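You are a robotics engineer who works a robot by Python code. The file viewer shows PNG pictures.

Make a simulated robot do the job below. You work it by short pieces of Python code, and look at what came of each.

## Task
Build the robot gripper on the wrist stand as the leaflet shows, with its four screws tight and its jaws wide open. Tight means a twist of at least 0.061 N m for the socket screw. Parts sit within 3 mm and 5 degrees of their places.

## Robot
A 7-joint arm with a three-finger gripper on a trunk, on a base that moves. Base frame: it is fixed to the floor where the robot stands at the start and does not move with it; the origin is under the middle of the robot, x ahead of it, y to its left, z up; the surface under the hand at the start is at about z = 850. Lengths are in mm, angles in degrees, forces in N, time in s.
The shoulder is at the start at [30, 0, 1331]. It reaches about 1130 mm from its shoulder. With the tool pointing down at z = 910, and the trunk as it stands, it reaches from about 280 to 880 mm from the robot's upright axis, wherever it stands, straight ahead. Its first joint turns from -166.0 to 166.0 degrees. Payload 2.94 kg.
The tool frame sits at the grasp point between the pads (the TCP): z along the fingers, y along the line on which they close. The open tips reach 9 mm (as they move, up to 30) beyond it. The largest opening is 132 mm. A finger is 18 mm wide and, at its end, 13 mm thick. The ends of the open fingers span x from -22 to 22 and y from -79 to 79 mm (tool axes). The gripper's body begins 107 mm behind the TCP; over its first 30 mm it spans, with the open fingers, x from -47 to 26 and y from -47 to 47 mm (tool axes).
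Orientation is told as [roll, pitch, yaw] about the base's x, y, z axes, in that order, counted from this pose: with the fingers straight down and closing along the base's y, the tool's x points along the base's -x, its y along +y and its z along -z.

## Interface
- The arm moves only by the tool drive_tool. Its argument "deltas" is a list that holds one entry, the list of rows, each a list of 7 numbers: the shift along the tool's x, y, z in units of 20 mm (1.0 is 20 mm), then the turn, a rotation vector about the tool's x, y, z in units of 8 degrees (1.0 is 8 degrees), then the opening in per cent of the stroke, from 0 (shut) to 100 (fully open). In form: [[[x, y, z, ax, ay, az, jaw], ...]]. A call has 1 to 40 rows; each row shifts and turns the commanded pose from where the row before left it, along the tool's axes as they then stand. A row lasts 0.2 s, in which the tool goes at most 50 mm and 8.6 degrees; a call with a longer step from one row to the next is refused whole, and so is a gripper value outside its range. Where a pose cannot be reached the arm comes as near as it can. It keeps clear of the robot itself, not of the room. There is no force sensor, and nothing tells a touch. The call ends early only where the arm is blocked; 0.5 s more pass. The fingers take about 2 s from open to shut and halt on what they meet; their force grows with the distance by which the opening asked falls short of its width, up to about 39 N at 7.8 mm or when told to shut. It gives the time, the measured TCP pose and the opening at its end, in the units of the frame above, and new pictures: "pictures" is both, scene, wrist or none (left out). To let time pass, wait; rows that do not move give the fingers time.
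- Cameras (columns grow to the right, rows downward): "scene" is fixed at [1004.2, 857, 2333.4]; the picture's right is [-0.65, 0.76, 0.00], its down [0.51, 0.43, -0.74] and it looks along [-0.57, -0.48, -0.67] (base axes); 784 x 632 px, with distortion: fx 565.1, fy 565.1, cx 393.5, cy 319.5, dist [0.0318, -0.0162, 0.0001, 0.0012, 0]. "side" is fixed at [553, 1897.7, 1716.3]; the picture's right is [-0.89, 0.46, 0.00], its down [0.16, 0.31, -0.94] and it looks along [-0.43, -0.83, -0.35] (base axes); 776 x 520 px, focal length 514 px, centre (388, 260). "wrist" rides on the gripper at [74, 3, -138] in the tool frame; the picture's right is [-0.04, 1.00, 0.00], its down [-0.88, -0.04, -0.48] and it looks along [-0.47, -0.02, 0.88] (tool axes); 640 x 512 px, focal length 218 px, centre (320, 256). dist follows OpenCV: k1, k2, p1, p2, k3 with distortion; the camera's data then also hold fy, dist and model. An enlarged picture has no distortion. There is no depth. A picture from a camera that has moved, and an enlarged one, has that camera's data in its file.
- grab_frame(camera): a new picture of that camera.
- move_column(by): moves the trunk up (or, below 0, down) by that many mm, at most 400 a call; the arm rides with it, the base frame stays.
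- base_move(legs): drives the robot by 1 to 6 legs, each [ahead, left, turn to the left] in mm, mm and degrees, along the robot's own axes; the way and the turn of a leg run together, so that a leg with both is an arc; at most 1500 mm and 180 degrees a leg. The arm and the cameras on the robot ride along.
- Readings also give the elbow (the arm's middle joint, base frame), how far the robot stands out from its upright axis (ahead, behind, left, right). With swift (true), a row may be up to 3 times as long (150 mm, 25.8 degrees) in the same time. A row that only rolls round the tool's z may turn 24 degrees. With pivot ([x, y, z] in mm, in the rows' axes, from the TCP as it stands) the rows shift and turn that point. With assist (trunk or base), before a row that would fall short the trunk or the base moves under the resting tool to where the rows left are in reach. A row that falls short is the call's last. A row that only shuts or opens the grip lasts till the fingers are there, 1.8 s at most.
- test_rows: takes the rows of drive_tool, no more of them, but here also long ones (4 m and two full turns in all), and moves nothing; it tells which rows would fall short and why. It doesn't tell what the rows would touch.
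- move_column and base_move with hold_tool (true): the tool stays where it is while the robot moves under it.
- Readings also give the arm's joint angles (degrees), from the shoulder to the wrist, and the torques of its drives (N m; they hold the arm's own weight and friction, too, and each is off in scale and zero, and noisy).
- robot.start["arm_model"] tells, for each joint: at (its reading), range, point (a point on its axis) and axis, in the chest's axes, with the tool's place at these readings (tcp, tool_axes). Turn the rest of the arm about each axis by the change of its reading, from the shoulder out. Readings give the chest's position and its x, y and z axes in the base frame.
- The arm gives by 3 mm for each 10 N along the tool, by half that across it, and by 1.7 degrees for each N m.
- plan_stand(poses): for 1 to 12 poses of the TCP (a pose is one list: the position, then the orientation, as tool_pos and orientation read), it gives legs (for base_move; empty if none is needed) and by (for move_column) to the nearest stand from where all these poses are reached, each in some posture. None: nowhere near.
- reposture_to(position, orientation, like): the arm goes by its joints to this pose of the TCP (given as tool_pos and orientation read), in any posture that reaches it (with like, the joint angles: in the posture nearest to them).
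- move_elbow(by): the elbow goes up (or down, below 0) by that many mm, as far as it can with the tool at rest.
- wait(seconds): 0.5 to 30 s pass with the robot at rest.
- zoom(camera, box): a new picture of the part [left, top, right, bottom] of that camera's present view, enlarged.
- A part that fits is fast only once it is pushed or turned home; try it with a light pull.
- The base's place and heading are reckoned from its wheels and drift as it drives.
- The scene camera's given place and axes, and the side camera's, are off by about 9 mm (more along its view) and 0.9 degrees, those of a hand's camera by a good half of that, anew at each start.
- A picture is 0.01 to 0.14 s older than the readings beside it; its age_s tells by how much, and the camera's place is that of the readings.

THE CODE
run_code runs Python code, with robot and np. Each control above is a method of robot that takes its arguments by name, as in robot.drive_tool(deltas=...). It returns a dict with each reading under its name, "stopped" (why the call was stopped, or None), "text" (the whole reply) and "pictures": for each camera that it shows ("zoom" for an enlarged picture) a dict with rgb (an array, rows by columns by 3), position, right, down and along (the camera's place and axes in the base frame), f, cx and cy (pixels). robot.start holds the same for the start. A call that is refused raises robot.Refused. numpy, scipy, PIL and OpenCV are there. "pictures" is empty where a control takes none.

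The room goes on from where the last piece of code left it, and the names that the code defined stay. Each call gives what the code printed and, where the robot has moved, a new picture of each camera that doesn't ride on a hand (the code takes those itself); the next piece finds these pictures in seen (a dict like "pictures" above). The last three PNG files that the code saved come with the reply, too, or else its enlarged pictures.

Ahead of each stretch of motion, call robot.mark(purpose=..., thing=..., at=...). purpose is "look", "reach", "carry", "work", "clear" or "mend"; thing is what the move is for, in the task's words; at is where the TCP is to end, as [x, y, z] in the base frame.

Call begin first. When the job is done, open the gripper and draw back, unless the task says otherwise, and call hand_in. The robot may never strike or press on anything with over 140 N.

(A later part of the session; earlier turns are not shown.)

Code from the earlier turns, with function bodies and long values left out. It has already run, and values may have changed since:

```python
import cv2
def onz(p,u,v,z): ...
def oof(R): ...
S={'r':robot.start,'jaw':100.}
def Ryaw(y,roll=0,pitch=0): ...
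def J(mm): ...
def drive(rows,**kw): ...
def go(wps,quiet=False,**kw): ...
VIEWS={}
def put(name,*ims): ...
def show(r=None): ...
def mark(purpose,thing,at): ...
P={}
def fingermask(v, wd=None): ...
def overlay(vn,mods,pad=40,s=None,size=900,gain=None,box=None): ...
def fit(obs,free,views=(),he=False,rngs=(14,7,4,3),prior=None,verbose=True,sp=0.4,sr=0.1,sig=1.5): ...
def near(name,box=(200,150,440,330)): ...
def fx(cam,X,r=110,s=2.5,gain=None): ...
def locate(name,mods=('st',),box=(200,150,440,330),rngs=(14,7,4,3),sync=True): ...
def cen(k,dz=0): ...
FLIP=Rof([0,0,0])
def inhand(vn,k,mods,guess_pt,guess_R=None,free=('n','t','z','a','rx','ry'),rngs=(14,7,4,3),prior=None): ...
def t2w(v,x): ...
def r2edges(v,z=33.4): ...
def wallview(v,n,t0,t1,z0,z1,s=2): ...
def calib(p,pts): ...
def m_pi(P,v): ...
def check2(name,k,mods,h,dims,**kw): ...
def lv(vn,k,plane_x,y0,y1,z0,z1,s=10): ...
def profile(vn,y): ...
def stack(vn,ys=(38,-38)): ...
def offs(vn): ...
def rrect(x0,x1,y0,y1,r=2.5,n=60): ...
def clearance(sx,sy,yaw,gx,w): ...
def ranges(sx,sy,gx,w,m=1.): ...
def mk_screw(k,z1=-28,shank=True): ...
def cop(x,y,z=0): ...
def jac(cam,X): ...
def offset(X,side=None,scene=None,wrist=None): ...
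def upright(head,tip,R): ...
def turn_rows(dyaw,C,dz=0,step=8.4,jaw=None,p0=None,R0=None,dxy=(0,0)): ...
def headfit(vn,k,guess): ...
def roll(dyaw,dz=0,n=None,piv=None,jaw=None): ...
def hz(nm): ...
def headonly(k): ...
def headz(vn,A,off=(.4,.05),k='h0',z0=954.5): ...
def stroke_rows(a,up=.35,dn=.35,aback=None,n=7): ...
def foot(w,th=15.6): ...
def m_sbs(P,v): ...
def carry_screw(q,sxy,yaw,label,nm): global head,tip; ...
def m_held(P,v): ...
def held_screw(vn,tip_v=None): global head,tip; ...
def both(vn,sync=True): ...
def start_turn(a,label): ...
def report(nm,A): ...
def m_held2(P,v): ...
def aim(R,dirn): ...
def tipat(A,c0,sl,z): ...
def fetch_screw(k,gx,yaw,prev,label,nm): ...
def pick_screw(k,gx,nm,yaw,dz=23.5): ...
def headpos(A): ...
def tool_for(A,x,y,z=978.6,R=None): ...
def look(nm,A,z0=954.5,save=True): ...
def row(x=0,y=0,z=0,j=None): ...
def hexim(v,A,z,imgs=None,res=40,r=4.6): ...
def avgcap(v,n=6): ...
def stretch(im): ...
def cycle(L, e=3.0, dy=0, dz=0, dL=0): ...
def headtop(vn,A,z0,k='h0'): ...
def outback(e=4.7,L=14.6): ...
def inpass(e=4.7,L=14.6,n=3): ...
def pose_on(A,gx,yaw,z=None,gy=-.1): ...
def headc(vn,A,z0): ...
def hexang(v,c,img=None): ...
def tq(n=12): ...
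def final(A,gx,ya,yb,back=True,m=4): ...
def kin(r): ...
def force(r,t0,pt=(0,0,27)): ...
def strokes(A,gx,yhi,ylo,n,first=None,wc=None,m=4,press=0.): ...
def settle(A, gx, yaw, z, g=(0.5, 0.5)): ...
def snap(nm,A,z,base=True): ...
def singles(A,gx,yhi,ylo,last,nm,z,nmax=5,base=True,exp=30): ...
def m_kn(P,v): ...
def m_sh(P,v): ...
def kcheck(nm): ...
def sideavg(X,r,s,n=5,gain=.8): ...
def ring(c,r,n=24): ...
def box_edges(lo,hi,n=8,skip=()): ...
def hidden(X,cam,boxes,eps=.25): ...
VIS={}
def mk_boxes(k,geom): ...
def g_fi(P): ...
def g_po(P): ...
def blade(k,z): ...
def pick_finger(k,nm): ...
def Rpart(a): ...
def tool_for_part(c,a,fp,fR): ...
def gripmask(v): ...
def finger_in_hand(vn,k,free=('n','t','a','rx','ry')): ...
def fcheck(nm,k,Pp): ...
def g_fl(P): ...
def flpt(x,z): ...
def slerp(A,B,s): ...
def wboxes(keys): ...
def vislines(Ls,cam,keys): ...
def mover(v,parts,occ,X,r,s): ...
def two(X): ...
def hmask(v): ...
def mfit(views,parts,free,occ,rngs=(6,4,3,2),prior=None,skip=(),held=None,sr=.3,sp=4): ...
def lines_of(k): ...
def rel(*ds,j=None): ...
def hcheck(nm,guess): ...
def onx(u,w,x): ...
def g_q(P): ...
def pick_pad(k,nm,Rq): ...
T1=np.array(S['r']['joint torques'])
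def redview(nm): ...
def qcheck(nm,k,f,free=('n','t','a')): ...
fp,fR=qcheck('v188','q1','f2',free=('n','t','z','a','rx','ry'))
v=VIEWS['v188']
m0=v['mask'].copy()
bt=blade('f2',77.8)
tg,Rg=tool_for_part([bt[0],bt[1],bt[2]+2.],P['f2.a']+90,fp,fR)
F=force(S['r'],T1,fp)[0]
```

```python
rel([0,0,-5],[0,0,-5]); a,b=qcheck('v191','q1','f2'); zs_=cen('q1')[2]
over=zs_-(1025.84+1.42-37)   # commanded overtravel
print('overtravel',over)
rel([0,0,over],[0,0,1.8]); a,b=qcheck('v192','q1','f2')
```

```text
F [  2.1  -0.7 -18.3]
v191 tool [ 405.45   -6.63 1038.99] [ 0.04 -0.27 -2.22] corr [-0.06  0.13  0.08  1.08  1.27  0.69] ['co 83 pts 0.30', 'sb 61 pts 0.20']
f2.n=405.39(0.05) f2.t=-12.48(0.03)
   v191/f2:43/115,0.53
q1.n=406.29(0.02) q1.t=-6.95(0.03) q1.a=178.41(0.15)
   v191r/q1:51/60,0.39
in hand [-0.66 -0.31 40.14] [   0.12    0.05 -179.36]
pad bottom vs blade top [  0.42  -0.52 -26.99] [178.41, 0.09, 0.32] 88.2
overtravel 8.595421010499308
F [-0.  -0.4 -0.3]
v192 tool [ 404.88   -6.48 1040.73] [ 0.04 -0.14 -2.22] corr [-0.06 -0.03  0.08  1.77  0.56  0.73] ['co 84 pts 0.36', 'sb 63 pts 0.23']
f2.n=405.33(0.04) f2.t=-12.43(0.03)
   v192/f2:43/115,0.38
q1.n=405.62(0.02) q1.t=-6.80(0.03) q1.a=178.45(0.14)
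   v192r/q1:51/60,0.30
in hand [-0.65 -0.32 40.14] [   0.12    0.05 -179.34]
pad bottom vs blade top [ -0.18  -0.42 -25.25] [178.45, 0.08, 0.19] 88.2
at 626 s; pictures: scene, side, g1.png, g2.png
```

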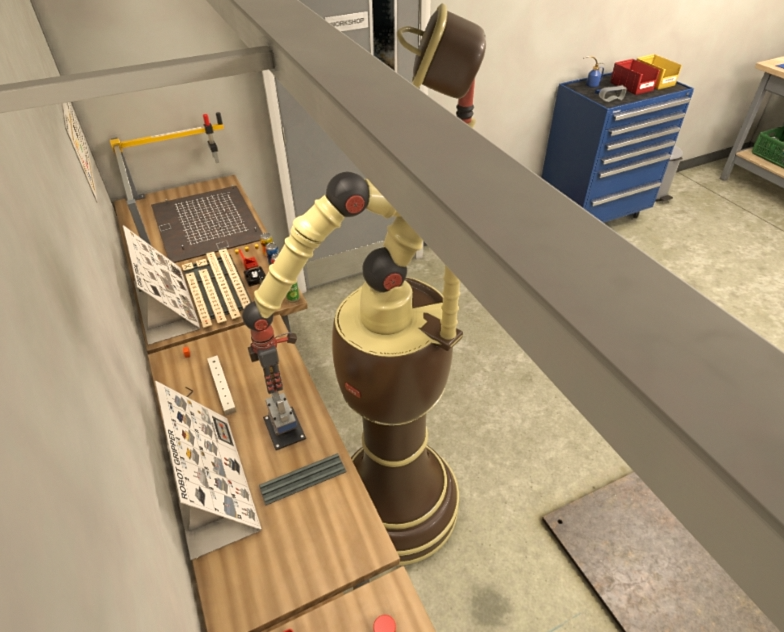

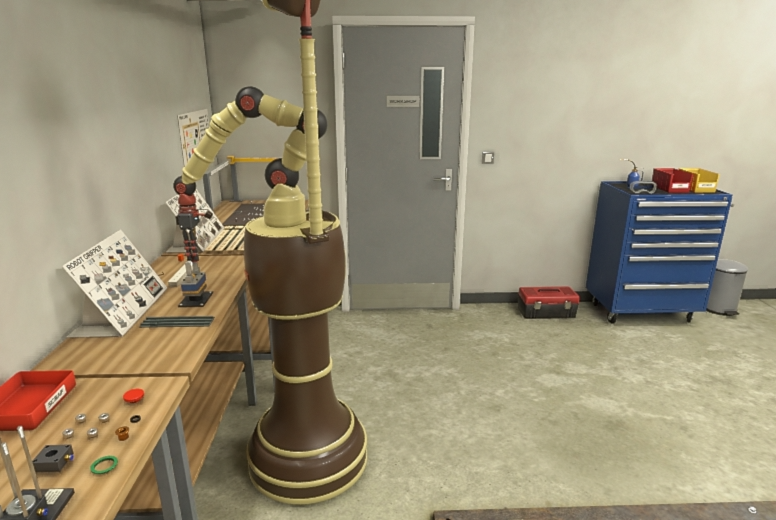

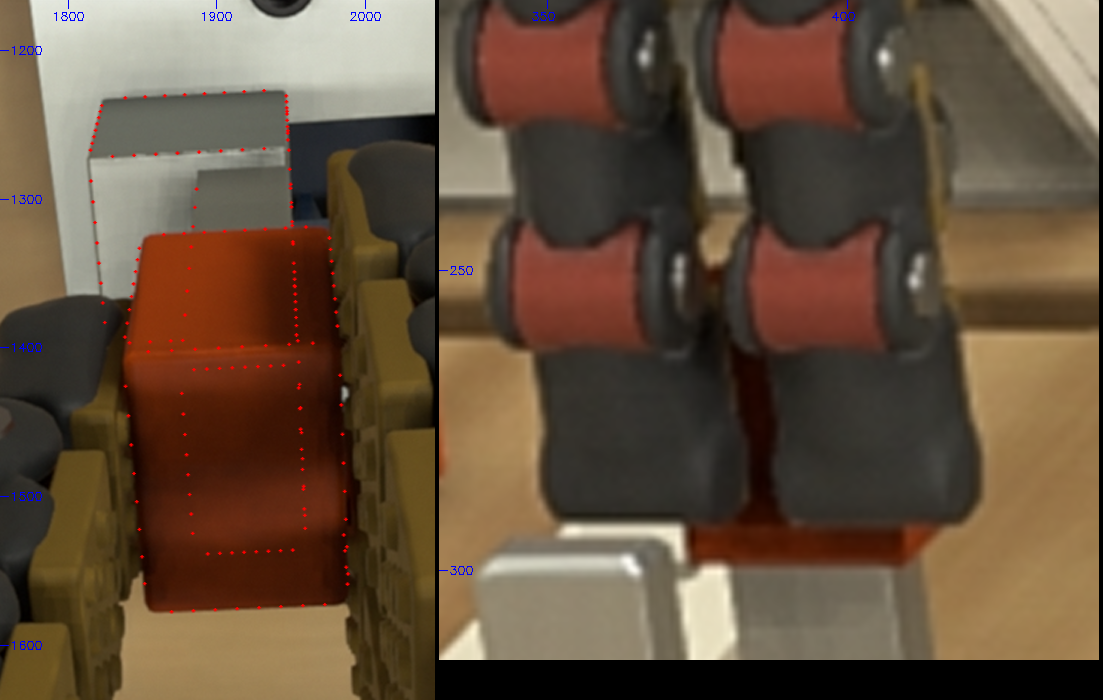

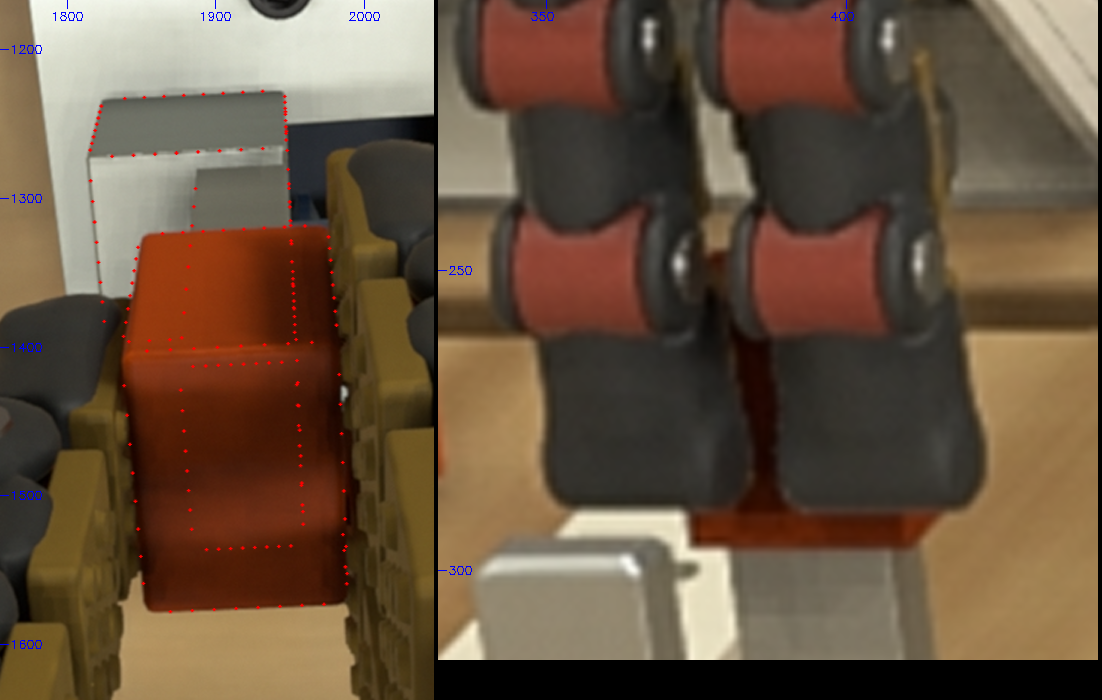

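```python
rel([-.2,.5,-1.]); rel([0,0,-5],[0,0,-5],[-.3,0,-5]); a,b=qcheck('v193','q1','f2'); z0=cen('q1')[2]; show()
rel([.3,0,8],[0,0,6.2],[0,0,1.2]); a,b=qcheck('v194','q1','f2'); print('rise',cen('q1')[2]-z0)
```

```text
F [  4.2   0.9 -32.4]
v193 tool [ 405.59   -6.6  1038.89] [ 0.   -0.44 -2.2 ] corr [ 0.01  0.16 -0.    1.19  0.85  0.59] ['co 81 pts 0.36', 'sb 62 pts 0.31']
f2.n=405.39(0.04) f2.t=-12.48(0.03)
   v193/f2:42/115,0.35
q1.n=406.54(0.02) q1.t=-6.95(0.03) q1.a=178.44(0.14)
   v193r/q1:51/60,0.32
in hand [-0.66 -0.32 40.14] [   0.12    0.05 -179.36]
pad bottom vs blade top [  0.68  -0.53 -27.08] [178.44, 0.12, 0.49] 88.2
t 627.3 B [ 405.6   -6.6 1038.9] ori [ 0.  -0.4 -2.2] w 18.0 stop None q [27.3, -32.0, 93.0, 82.4, 0.1, 36.1, -0.8] tq [1.8, -4.27, -8.49, -3.65, 0.35, -1.31, -0.2]
F [-0.3 -0.9  0.4]
v194 tool [ 404.38   -6.71 1040.59] [ 0.05 -0.17 -2.22] corr [-0.05 -0.07  0.08  1.26  0.1   0.49] ['co 79 pts 0.35', 'sb 61 pts 0.27']
f2.n=405.14(0.04) f2.t=-12.51(0.04)
   v194/f2:42/115,0.37
q1.n=405.14(0.02) q1.t=-7.03(0.03) q1.a=178.47(0.14)
   v194r/q1:51/60,0.35
in hand [-0.65 -0.32 40.14] [   0.12    0.05 -179.32]
pad bottom vs blade top [ -0.47  -0.57 -25.39] [178.47, 0.07, 0.22] 88.2
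rise 1.6931979094315466
at 628 s; pictures: scene, side, g3.png, g4.png
```

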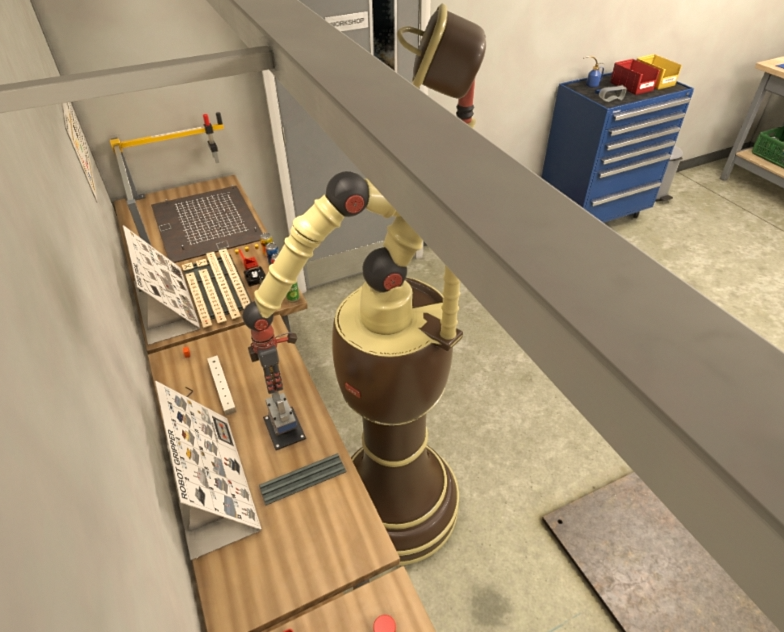

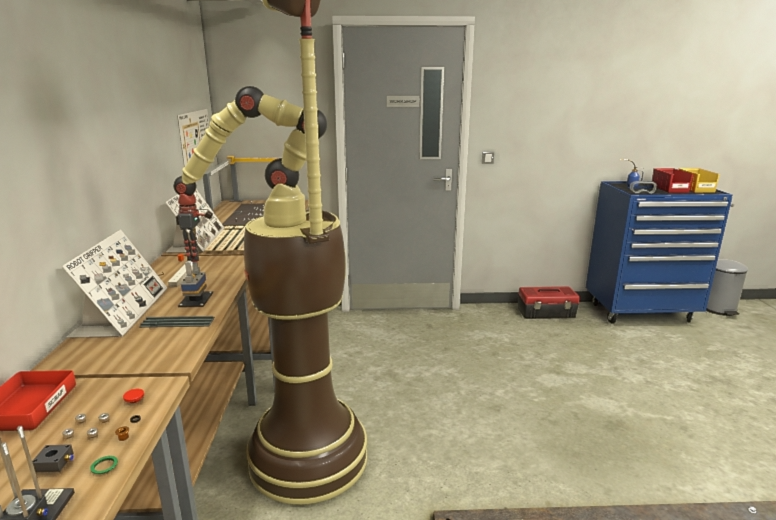

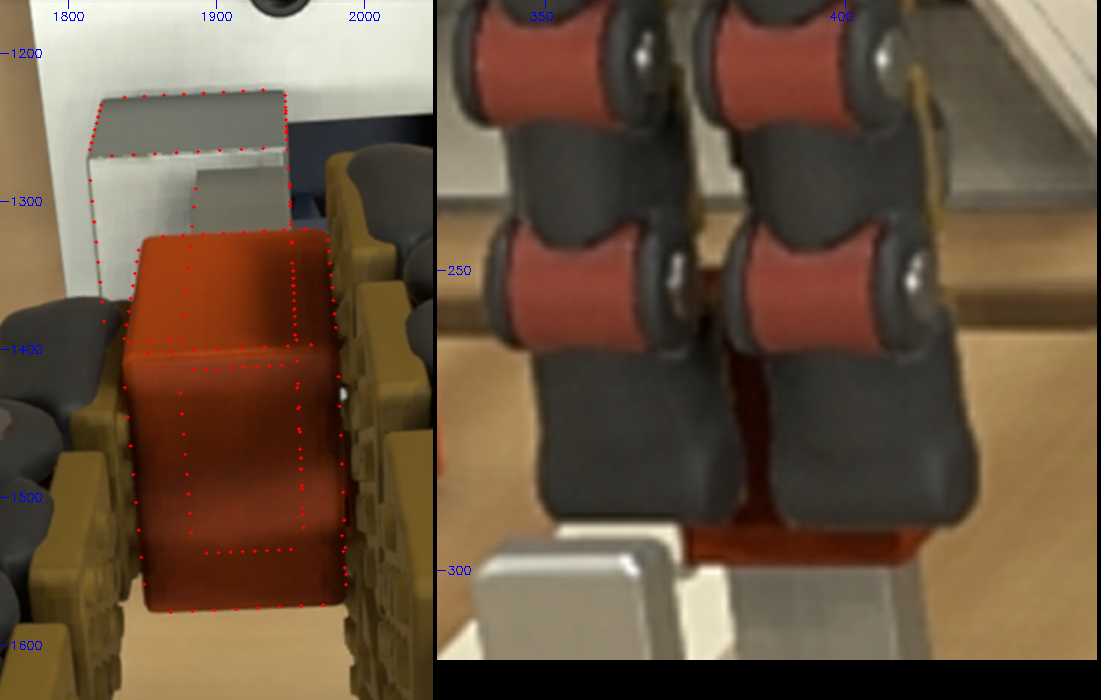

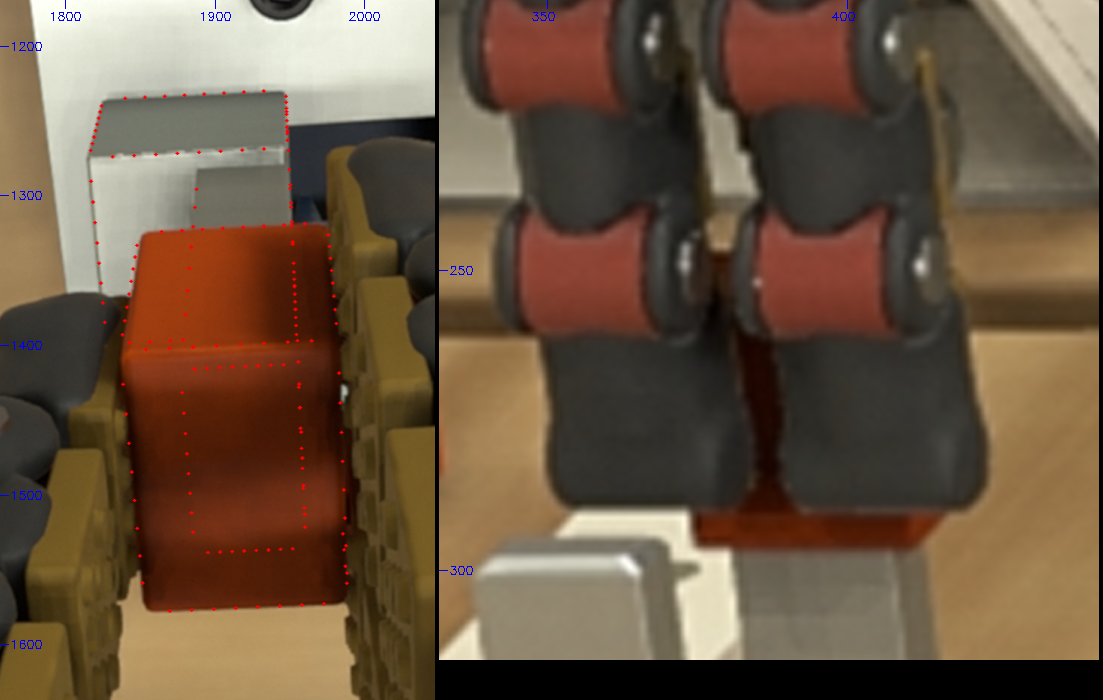

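```python
rel([.1,1.0,-.8]); rel([0,0,-4.5],[-.2,0,-5]); a,b=qcheck('v195','q1','f2')
```

```text
F [  2.9   0.3 -19.8]
v195 tool [ 405.38   -5.99 1039.  ] [ 0.01 -0.35 -2.22] corr [ 0.01  0.15 -0.02  0.33  0.49  0.3 ] ['co 86 pts 0.33', 'sb 62 pts 0.21']
f2.n=405.39(0.04) f2.t=-12.49(0.04)
   v195/f2:41/115,0.49
q1.n=406.27(0.02) q1.t=-6.35(0.03) q1.a=178.38(0.14)
   v195r/q1:51/60,0.32
in hand [-0.65 -0.32 40.14] [   0.12    0.05 -179.4 ]
pad bottom vs blade top [  0.41   0.09 -26.97] [178.38, 0.12, 0.4] 88.2
at 629 s; pictures: scene, side, g5.png
```

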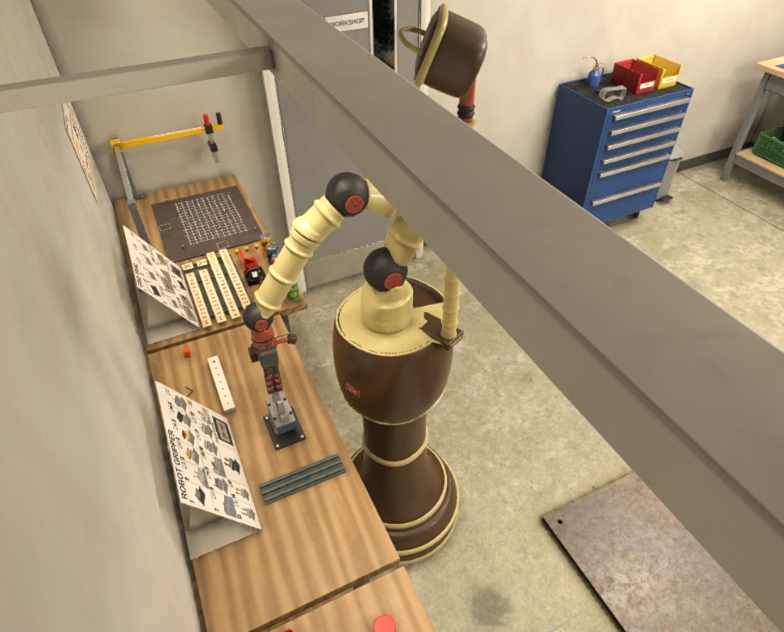

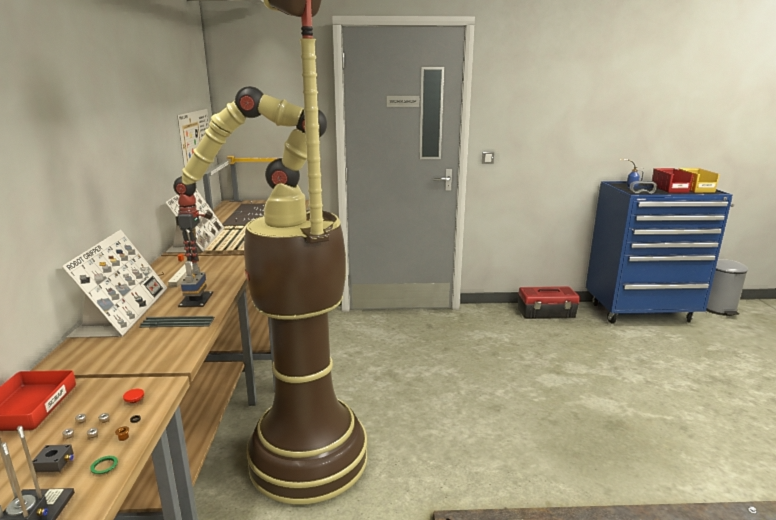

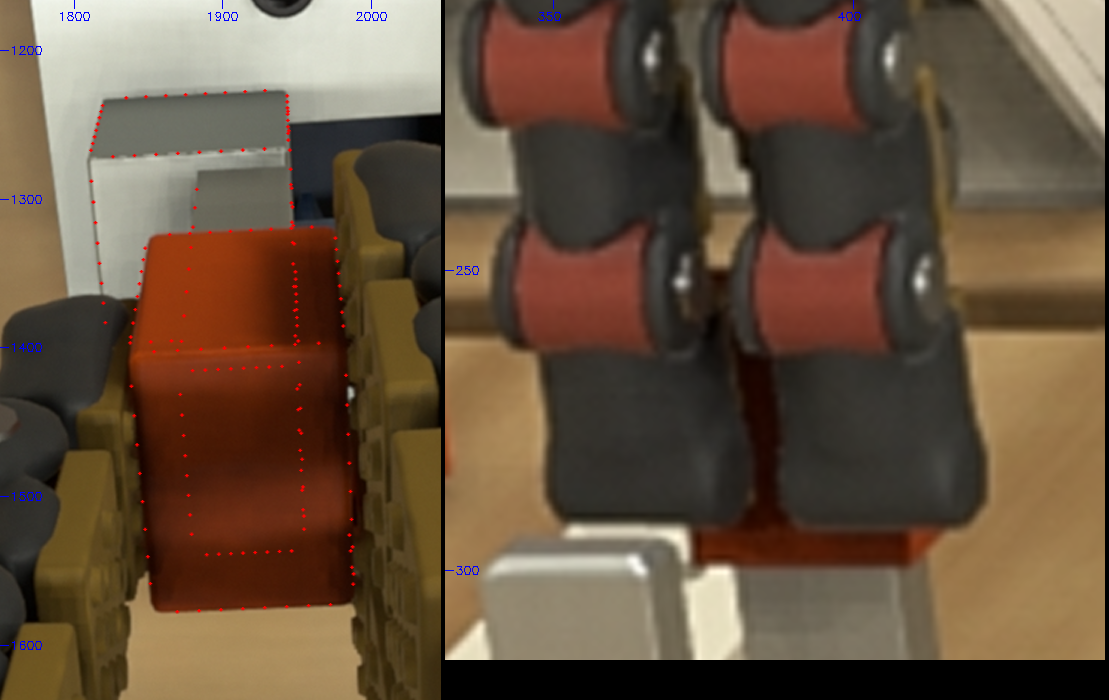

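```python
mark('clear','red pad',[405,-6,1080])
drive([row(0,0,-7.6),row(0,0,0,J(30))])
p=np.array([405.2,-6.0,1039.]); S['p']=p
P.update({'q2.n':623.,'q2.t':-437.,'q2.z':848.,'q2.a':81.5,'q2.rx':0,'q2.ry':0})
Rq=Ryaw(81.5-180); h=np.array([623,-437,925.])
mark('reach','red pad',h-[0,0,37])
go([(p+[0,0,42],S['R'],20),(np.array([470,-140,1070.]),Ryaw(-32),42),(h+[-8,15,45],Rq,42),(h,Rq,18)],blend=28,jaw=J(34),jaw_at=.3)
v=near('v196',(220,150,420,310)); fingermask(v); v['gmin']=4; VIS.clear()
put('h1.png',overlay('v196',['q2'],pad=200,size=800),fx('side',cen('q1'),70,5))
```

```text
t 635.2 B [ 621.7 -437.5  923.8] ori [  0.2   0.2 -98.5] w 33.9 stop None q [61.6, 49.8, 51.7, 25.2, 0.4, 52.8, 61.1] tq [2.32, -43.32, -23.7, -12.83, -0.04, -0.34, -0.12]
  err [-1.27 -0.51 -1.2 ] rows 19
at 635 s; pictures: scene, side, h1.png
```

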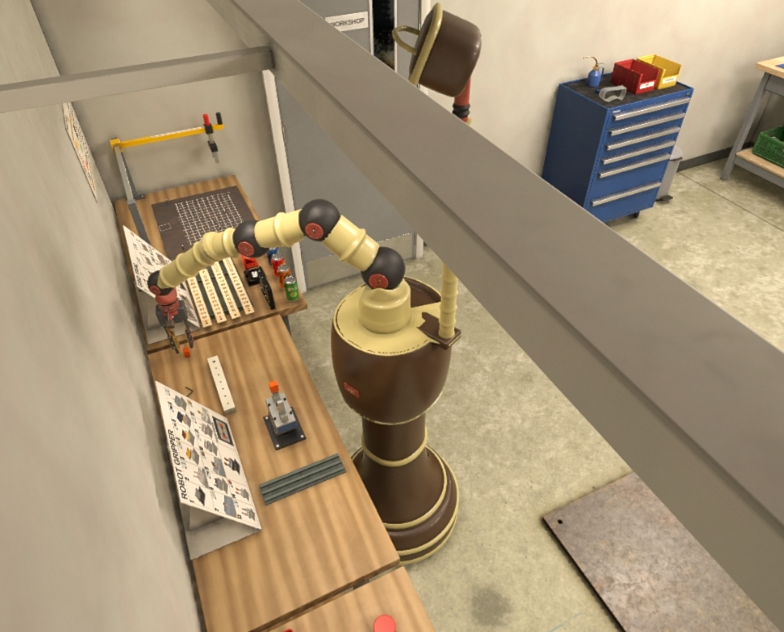

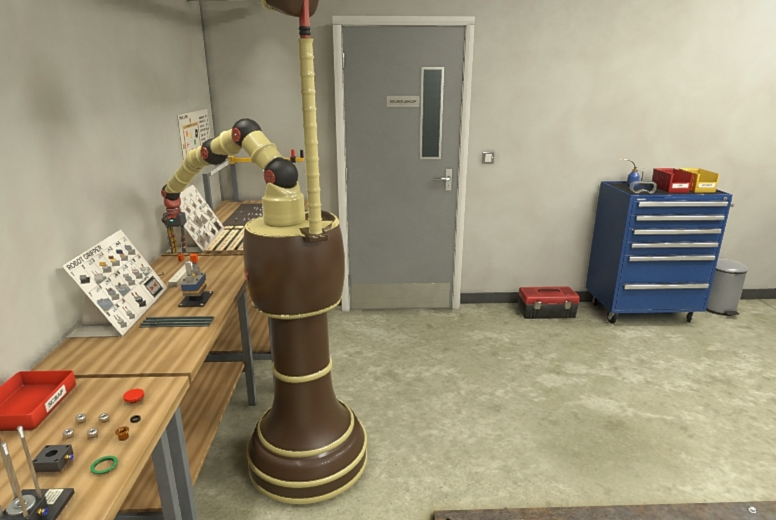

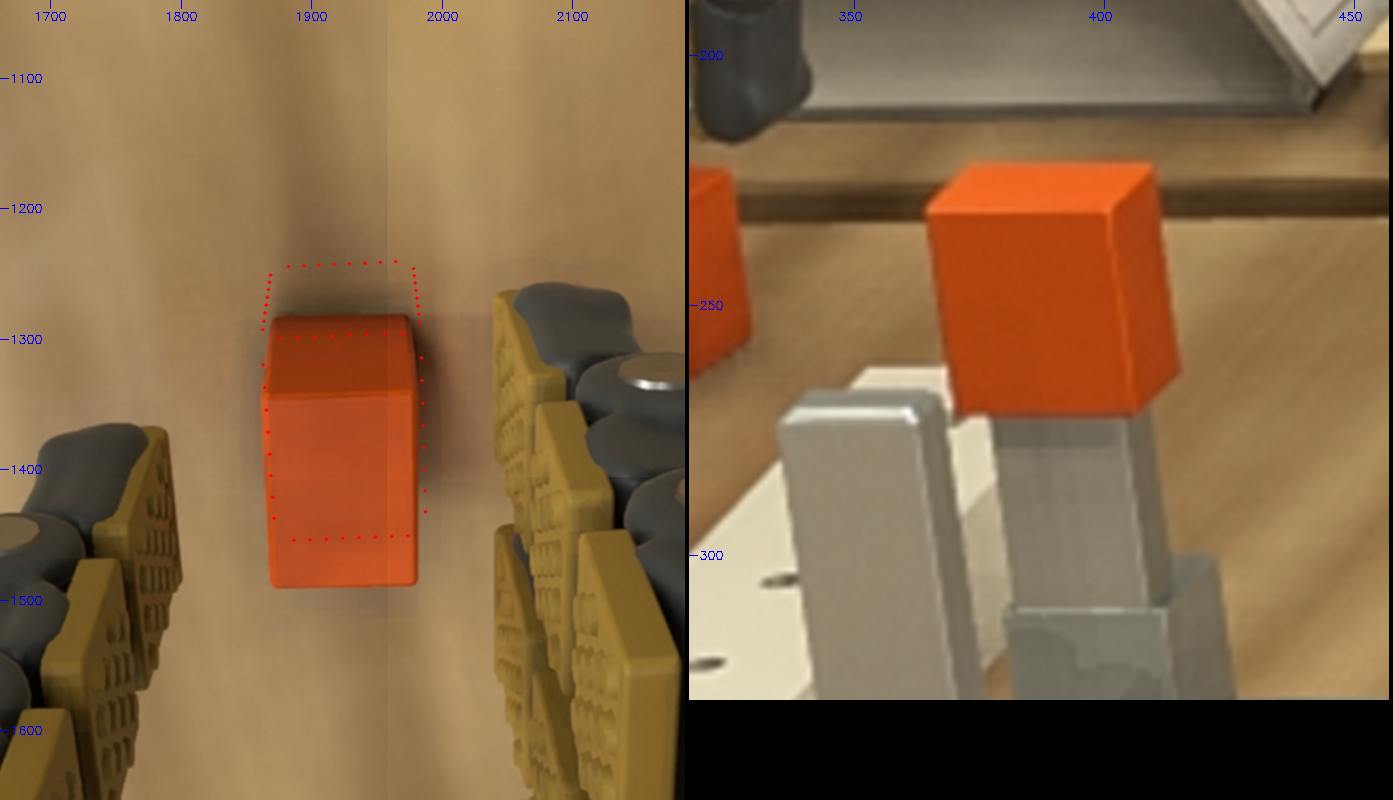

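```python
cs=np.array([onz(v,*p_,877.) for p_ in [(1861,1342),(1981,1339),(1982,1488),(1869,1491)]]); c=cs.mean(0); d=cs[0]+cs[1]-cs[2]-cs[3]
P.update({'q2.n':c[0],'q2.t':c[1],'q2.a':np.degrees(np.arctan2(d[1],d[0]))}); VIS.clear()
fit([('v196','q2')],['q2.n','q2.t','q2.a','q2.z'],rngs=(10,6,4,3),sig=.8,prior={'q2.z':(848,.7)})
mark('reach','red pad',cen('q2')+[0,0,39.5])
fp,fR=pick_pad('q2','v197',Ryaw(P['q2.a']-180))
redview('v197b'); VIS.clear(); fp,fR=inhand('v197br','q2',['q2'],fp,FLIP@Rpart(180),free=('n','t','z','a','rx','ry'),rngs=(8,5,3),prior={'rx':.3,'ry':.3,'z':.5})
put('h2.png',overlay('v197b',['q2'],pad=120,size=800))
```

```text
q2.n=621.19(0.04) q2.t=-443.60(0.11) q2.a=80.02(0.18) q2.z=847.47(0.29)
   v196/q2:56/56,0.21
t 636.6 B [ 620.9 -443.2  886.7] ori [  -0.2   -0.1 -100.1] w 26.0 stop None q [61.9, 55.9, 48.9, 23.1, 0.0, 52.0, 62.6] tq [2.74, -44.16, -23.52, -13.13, 0.06, -0.34, -0.18]
  err [-0.42  0.45 -0.02] rows 6
q2.n=620.46(0.03) q2.t=-444.49(0.03) q2.a=79.99(0.15)
   v197a/q2:51/59,0.19
pad bottom in tool [-1.31 -0.04 39.23]
t 637.8 B [ 620.7 -443.2  886.6] ori [  -0.2   -0.1 -100.1] w 18.0 stop None q [61.9, 55.9, 48.9, 23.1, -0.1, 52.0, 62.6] tq [2.61, -43.42, -23.83, -13.13, 0.04, -0.15, -0.11]
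q2.n=620.18(0.08) q2.t=-444.50(0.09) q2.z=848.01(0.19) q2.a=80.03(0.16) q2.rx=-0.11(0.18) q2.ry=0.01(0.12)
   v197b/q2:49/60,0.29
in hand [-1.26 -0.15 38.59] [  -0.31   -0.09 -179.87]
q2.n=620.08(0.09) q2.t=-444.37(0.09) q2.z=848.27(0.20) q2.a=79.96(0.17) q2.rx=0.09(0.20) q2.ry=0.12(0.11)
   v197br/q2:46/59,0.38
in hand [-1.15 -0.27 38.33] [  -0.11    0.02 -179.94]
at 638 s; pictures: scene, side, h2.png
```

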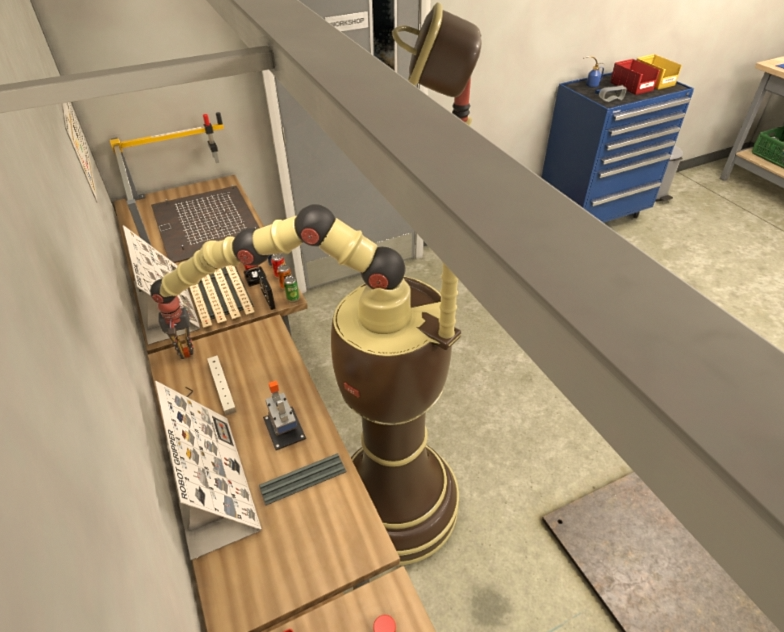

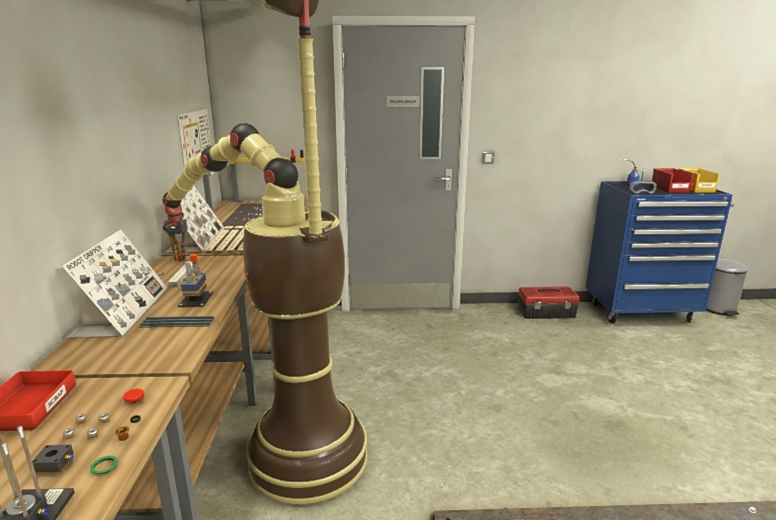

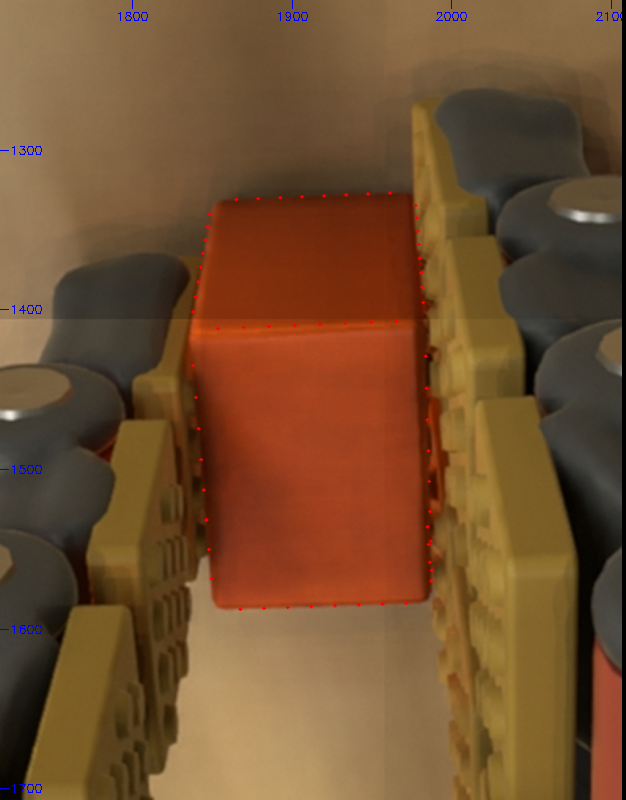

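```python
fR=FLIP@Rpart(180); fp=np.array([-1.2,-.25,38.5])
P.update({'f1.rx':0,'f1.ry':0}); bt=blade('f1',77.8); print(bt,P['f1.a'])
tg,Rg=tool_for_part([bt[0],bt[1],bt[2]+8],178.9,fp,fR); print(tg,oof(Rg))
mark('carry','red pad',tg-[0,0,35])
p=S['p'].copy()
go([(p+[0,0,45],S['R'],18),(np.array([490,-160,1075.]),Ryaw(-35),40),(tg+[6,-8,20],Rg,38),(tg,Rg,10)],blend=28)
T1=np.array(S['r']['joint torques'])
fp,fR=qcheck('v198','q2','f1',free=('n','t','z','a','rx','ry'))
v=VIEWS['v198']; m0=v['mask'].copy(); cv2.rectangle(v['mask'],(1825//8,1325//8),(2000//8,1600//8),1,-1); VIS.clear()
fit([('v198','f1')],['f1.n','f1.t','f1.a','f1.rx','f1.ry'],rngs=(6,4,3),sig=.8,prior={'f1.rx':(0,.3),'f1.ry':(0,.3),'f1.a':(-91.1,.2)}); v['mask']=m0
bt=blade('f1',77.8); print(bt)
```

```text
[ 407.11   65.02 1025.83] -91.13094240672706
[ 405.91   65.29 1072.33] [ 0.   0.  -1.1]
t 643.4 B [ 405.8   65.9 1072.6] ori [-0.   0.2 -1.3] w 18.0 stop None q [16.5, -26.3, 78.0, 92.1, 0.2, 36.3, 8.9] tq [2.27, -16.51, -20.86, -10.79, -0.02, -0.28, -0.07]
  err [-0.09  0.65  0.27] rows 22
F [0. 0. 0.]
v198 tool [ 406.32   65.98 1072.25] [ 0.07  0.35 -1.22] corr [ 0.07  0.14  0.08  0.51  0.04 -0.35] ['co 93 pts 0.32', 'sb 64 pts 0.20']
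f1.n=407.27(0.05) f1.t=71.11(0.03)
   v198/f1:43/101,0.21
q2.n=407.46(0.08) q2.t=65.78(0.10) q2.z=1033.41(0.17) q2.a=179.19(0.17) q2.rx=-0.21(0.22) q2.ry=-0.22(0.10)
   v198r/q2:48/59,0.28
in hand [-1.37 -0.22 38.83] [  -0.13    0.13 -179.58]
pad bottom vs blade top [0.31 0.67 7.58] [179.19, -0.21, -0.22] -91.13
f1.n=407.24(0.06) f1.t=71.08(0.06) f1.a=-91.15(0.19) f1.rx=-0.13(0.18) f1.ry=-0.06(0.07)
   v198/f1:47/101,0.23
[ 407.3    65.16 1025.84]
at 643 s; pictures: scene, side, g8.png
```

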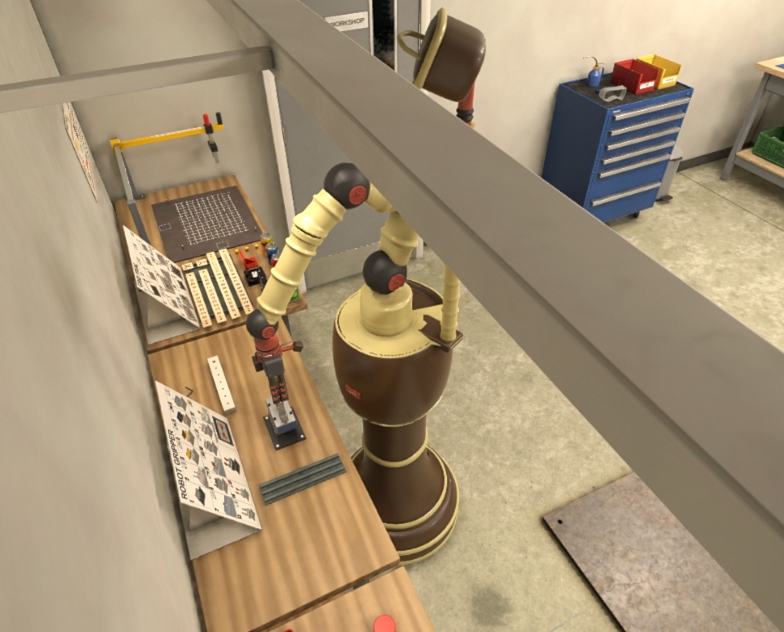

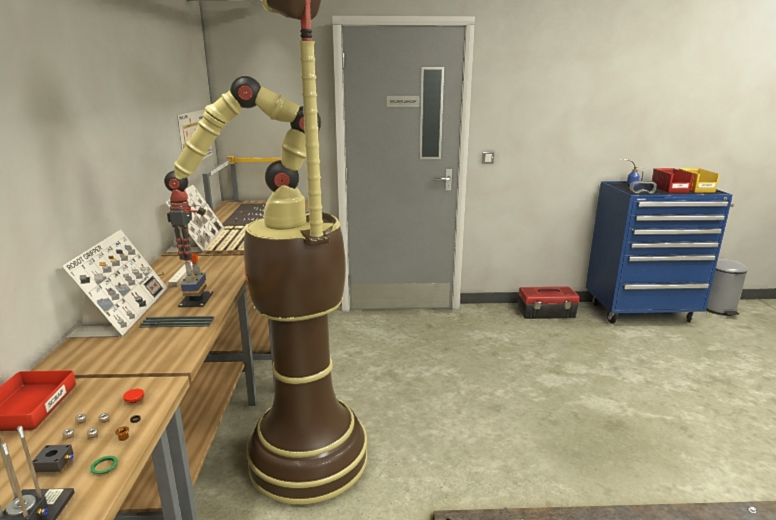

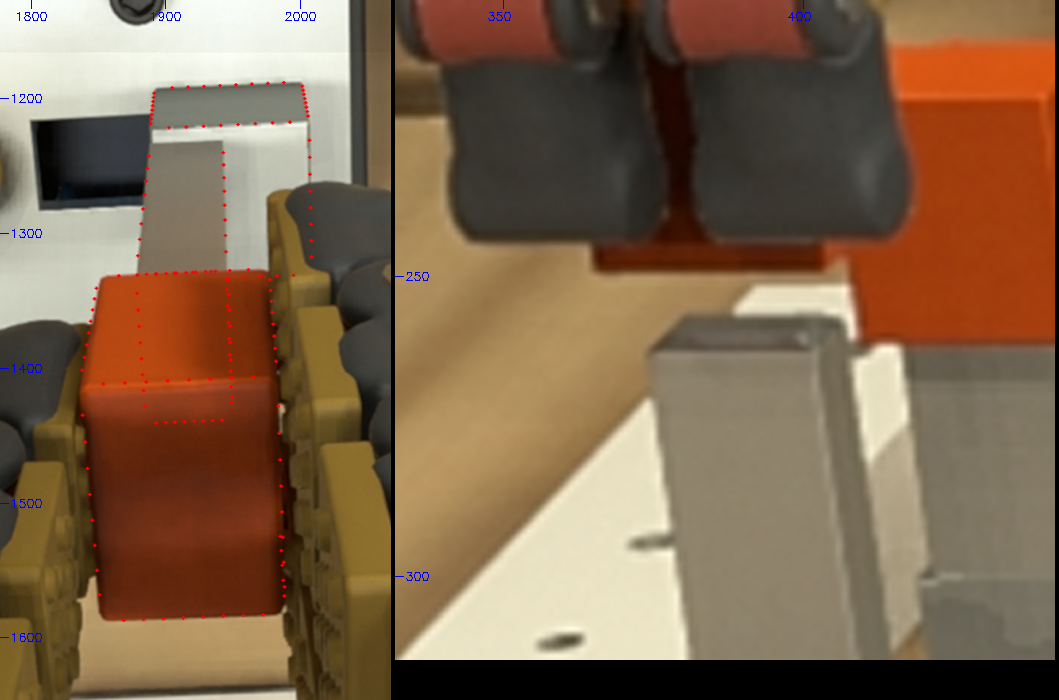

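```python
mark('work','red pad',[406,65,1038])
rel([-.25,-.6,-5],[0,0,-4],[0,0,-5]); F=force(S['r'],T1,fp)[0]; print('F',F.round(1))
if abs(F[2])<6: rel([0,0,-9],[0,0,-9])
a,b=qcheck('v199','q2','f1')
```

```text
F [-0.6  0.5  0.9]
F [-0.6  0.4  0.9]
v199 tool [ 405.6    65.3  1039.35] [-0.18  0.02 -1.25] corr [ 0.03  0.12 -0.05  0.73  0.66  0.95] ['co 91 pts 0.39', 'sb 63 pts 0.25']
f1.n=407.12(0.04) f1.t=70.97(0.05)
   v199/f1:23/101,0.19
q2.n=406.96(0.02) q2.t=64.93(0.02) q2.a=179.28(0.14)
   v199r/q2:49/61,0.30
in hand [-1.38 -0.22 38.83] [  -0.13    0.13 -179.47]
pad bottom vs blade top [ -0.22  -0.12 -25.31] [179.28, 0.04, 0.11] -91.15
at 645 s; pictures: scene, side, g9.png
```

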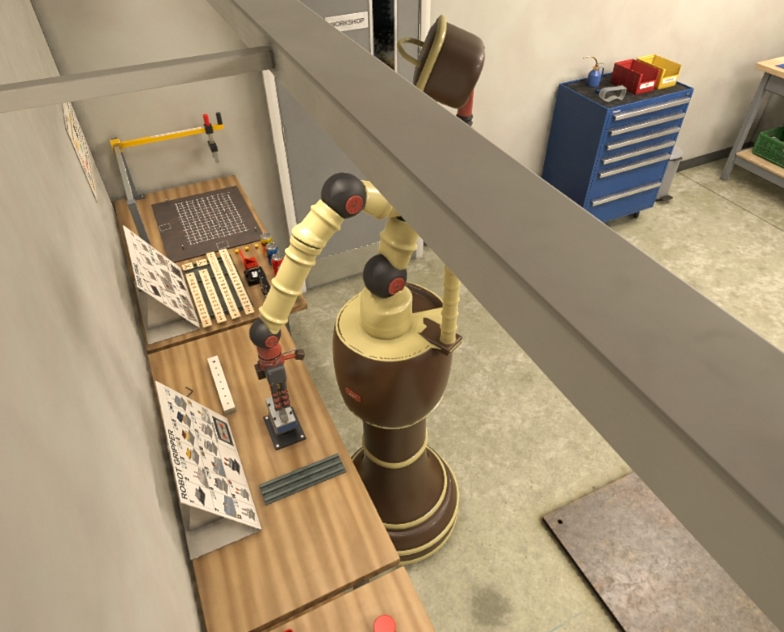

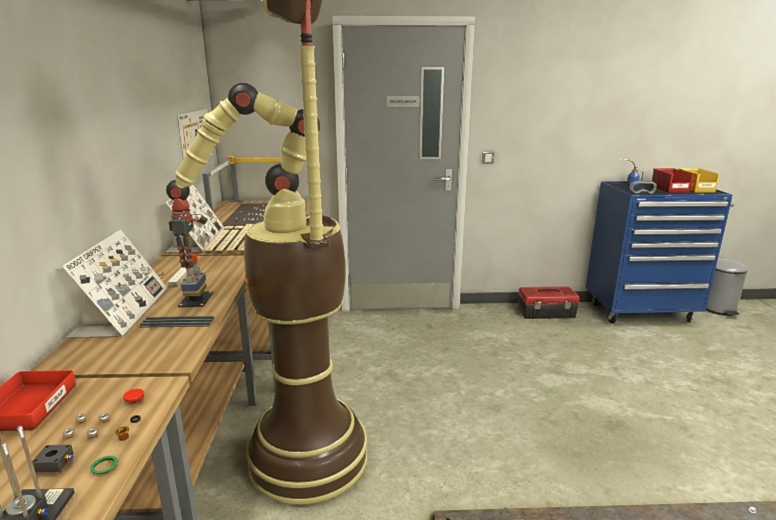

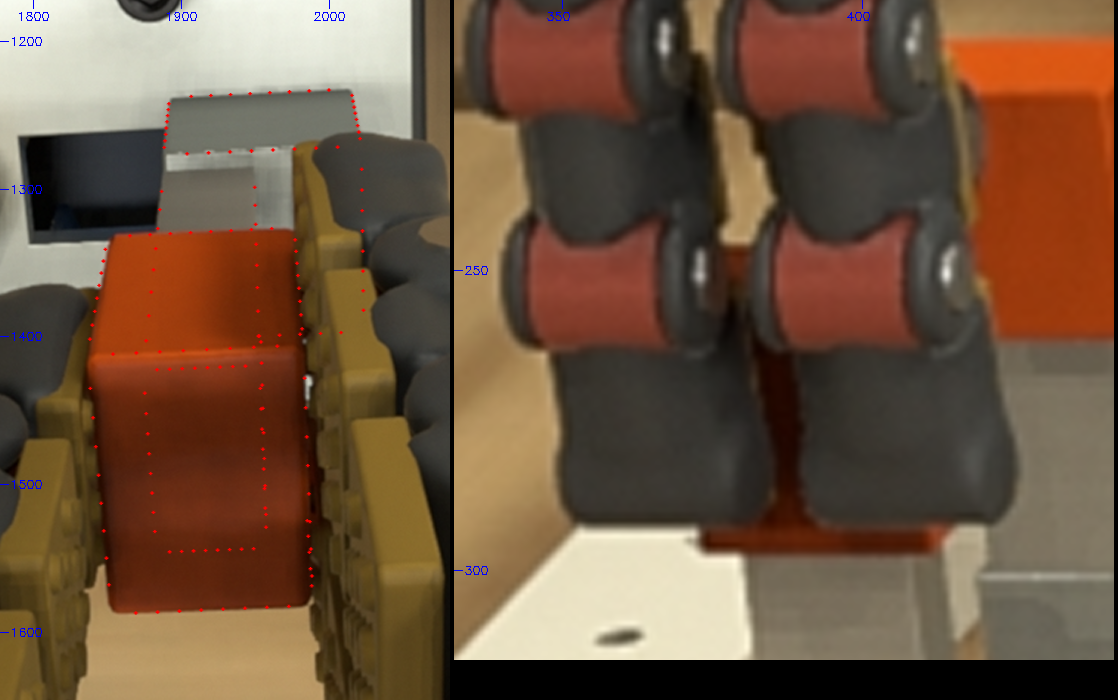

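```python
rel([0,0,-5.5],[0,0,-6]); a,b=qcheck('v200','q2','f1'); z0=cen('q2')[2]
over=z0-(1025.84-25.31-11.5); print('over',over)
rel([0,0,over],[0,0,1.6]); a,b=qcheck('v201','q2','f1'); print('rise',cen('q2')[2]-z0)
```

```text
F [  2.8   1.4 -21.5]
v200 tool [ 407.33   65.03 1037.59] [-0.19 -0.08 -1.21] corr [ 0.01  0.12 -0.01  0.95  0.59  0.69] ['co 89 pts 0.34', 'sb 63 pts 0.23']
f1.n=407.35(0.05) f1.t=70.78(0.04)
   v200/f1:23/101,0.22
q2.n=408.76(0.02) q2.t=64.65(0.02) q2.a=179.27(0.14)
   v200r/q2:49/61,0.24
in hand [-1.38 -0.22 38.83] [  -0.13    0.13 -179.52]
pad bottom vs blade top [  1.35  -0.21 -27.08] [179.27, 0.06, 0.21] -91.15
over 9.729704363082533
F [-0.5 -0.2  0.7]
v201 tool [ 407.03   65.07 1039.2 ] [-0.21  0.02 -1.21] corr [-0.01  0.12 -0.01  0.21 -0.12  0.6 ] ['co 90 pts 0.39', 'sb 64 pts 0.24']
f1.n=407.21(0.05) f1.t=70.82(0.05)
   v201/f1:24/101,0.29
q2.n=408.38(0.02) q2.t=64.67(0.02) q2.a=179.28(0.14)
   v201r/q2:49/61,0.22
in hand [-1.37 -0.23 38.83] [  -0.13    0.13 -179.5 ]
pad bottom vs blade top [  1.11  -0.23 -25.46] [179.28, 0.07, 0.11] -91.15
rise 1.6115711994141293
at 647 s; pictures: scene, side, g0.png, g1.png
```

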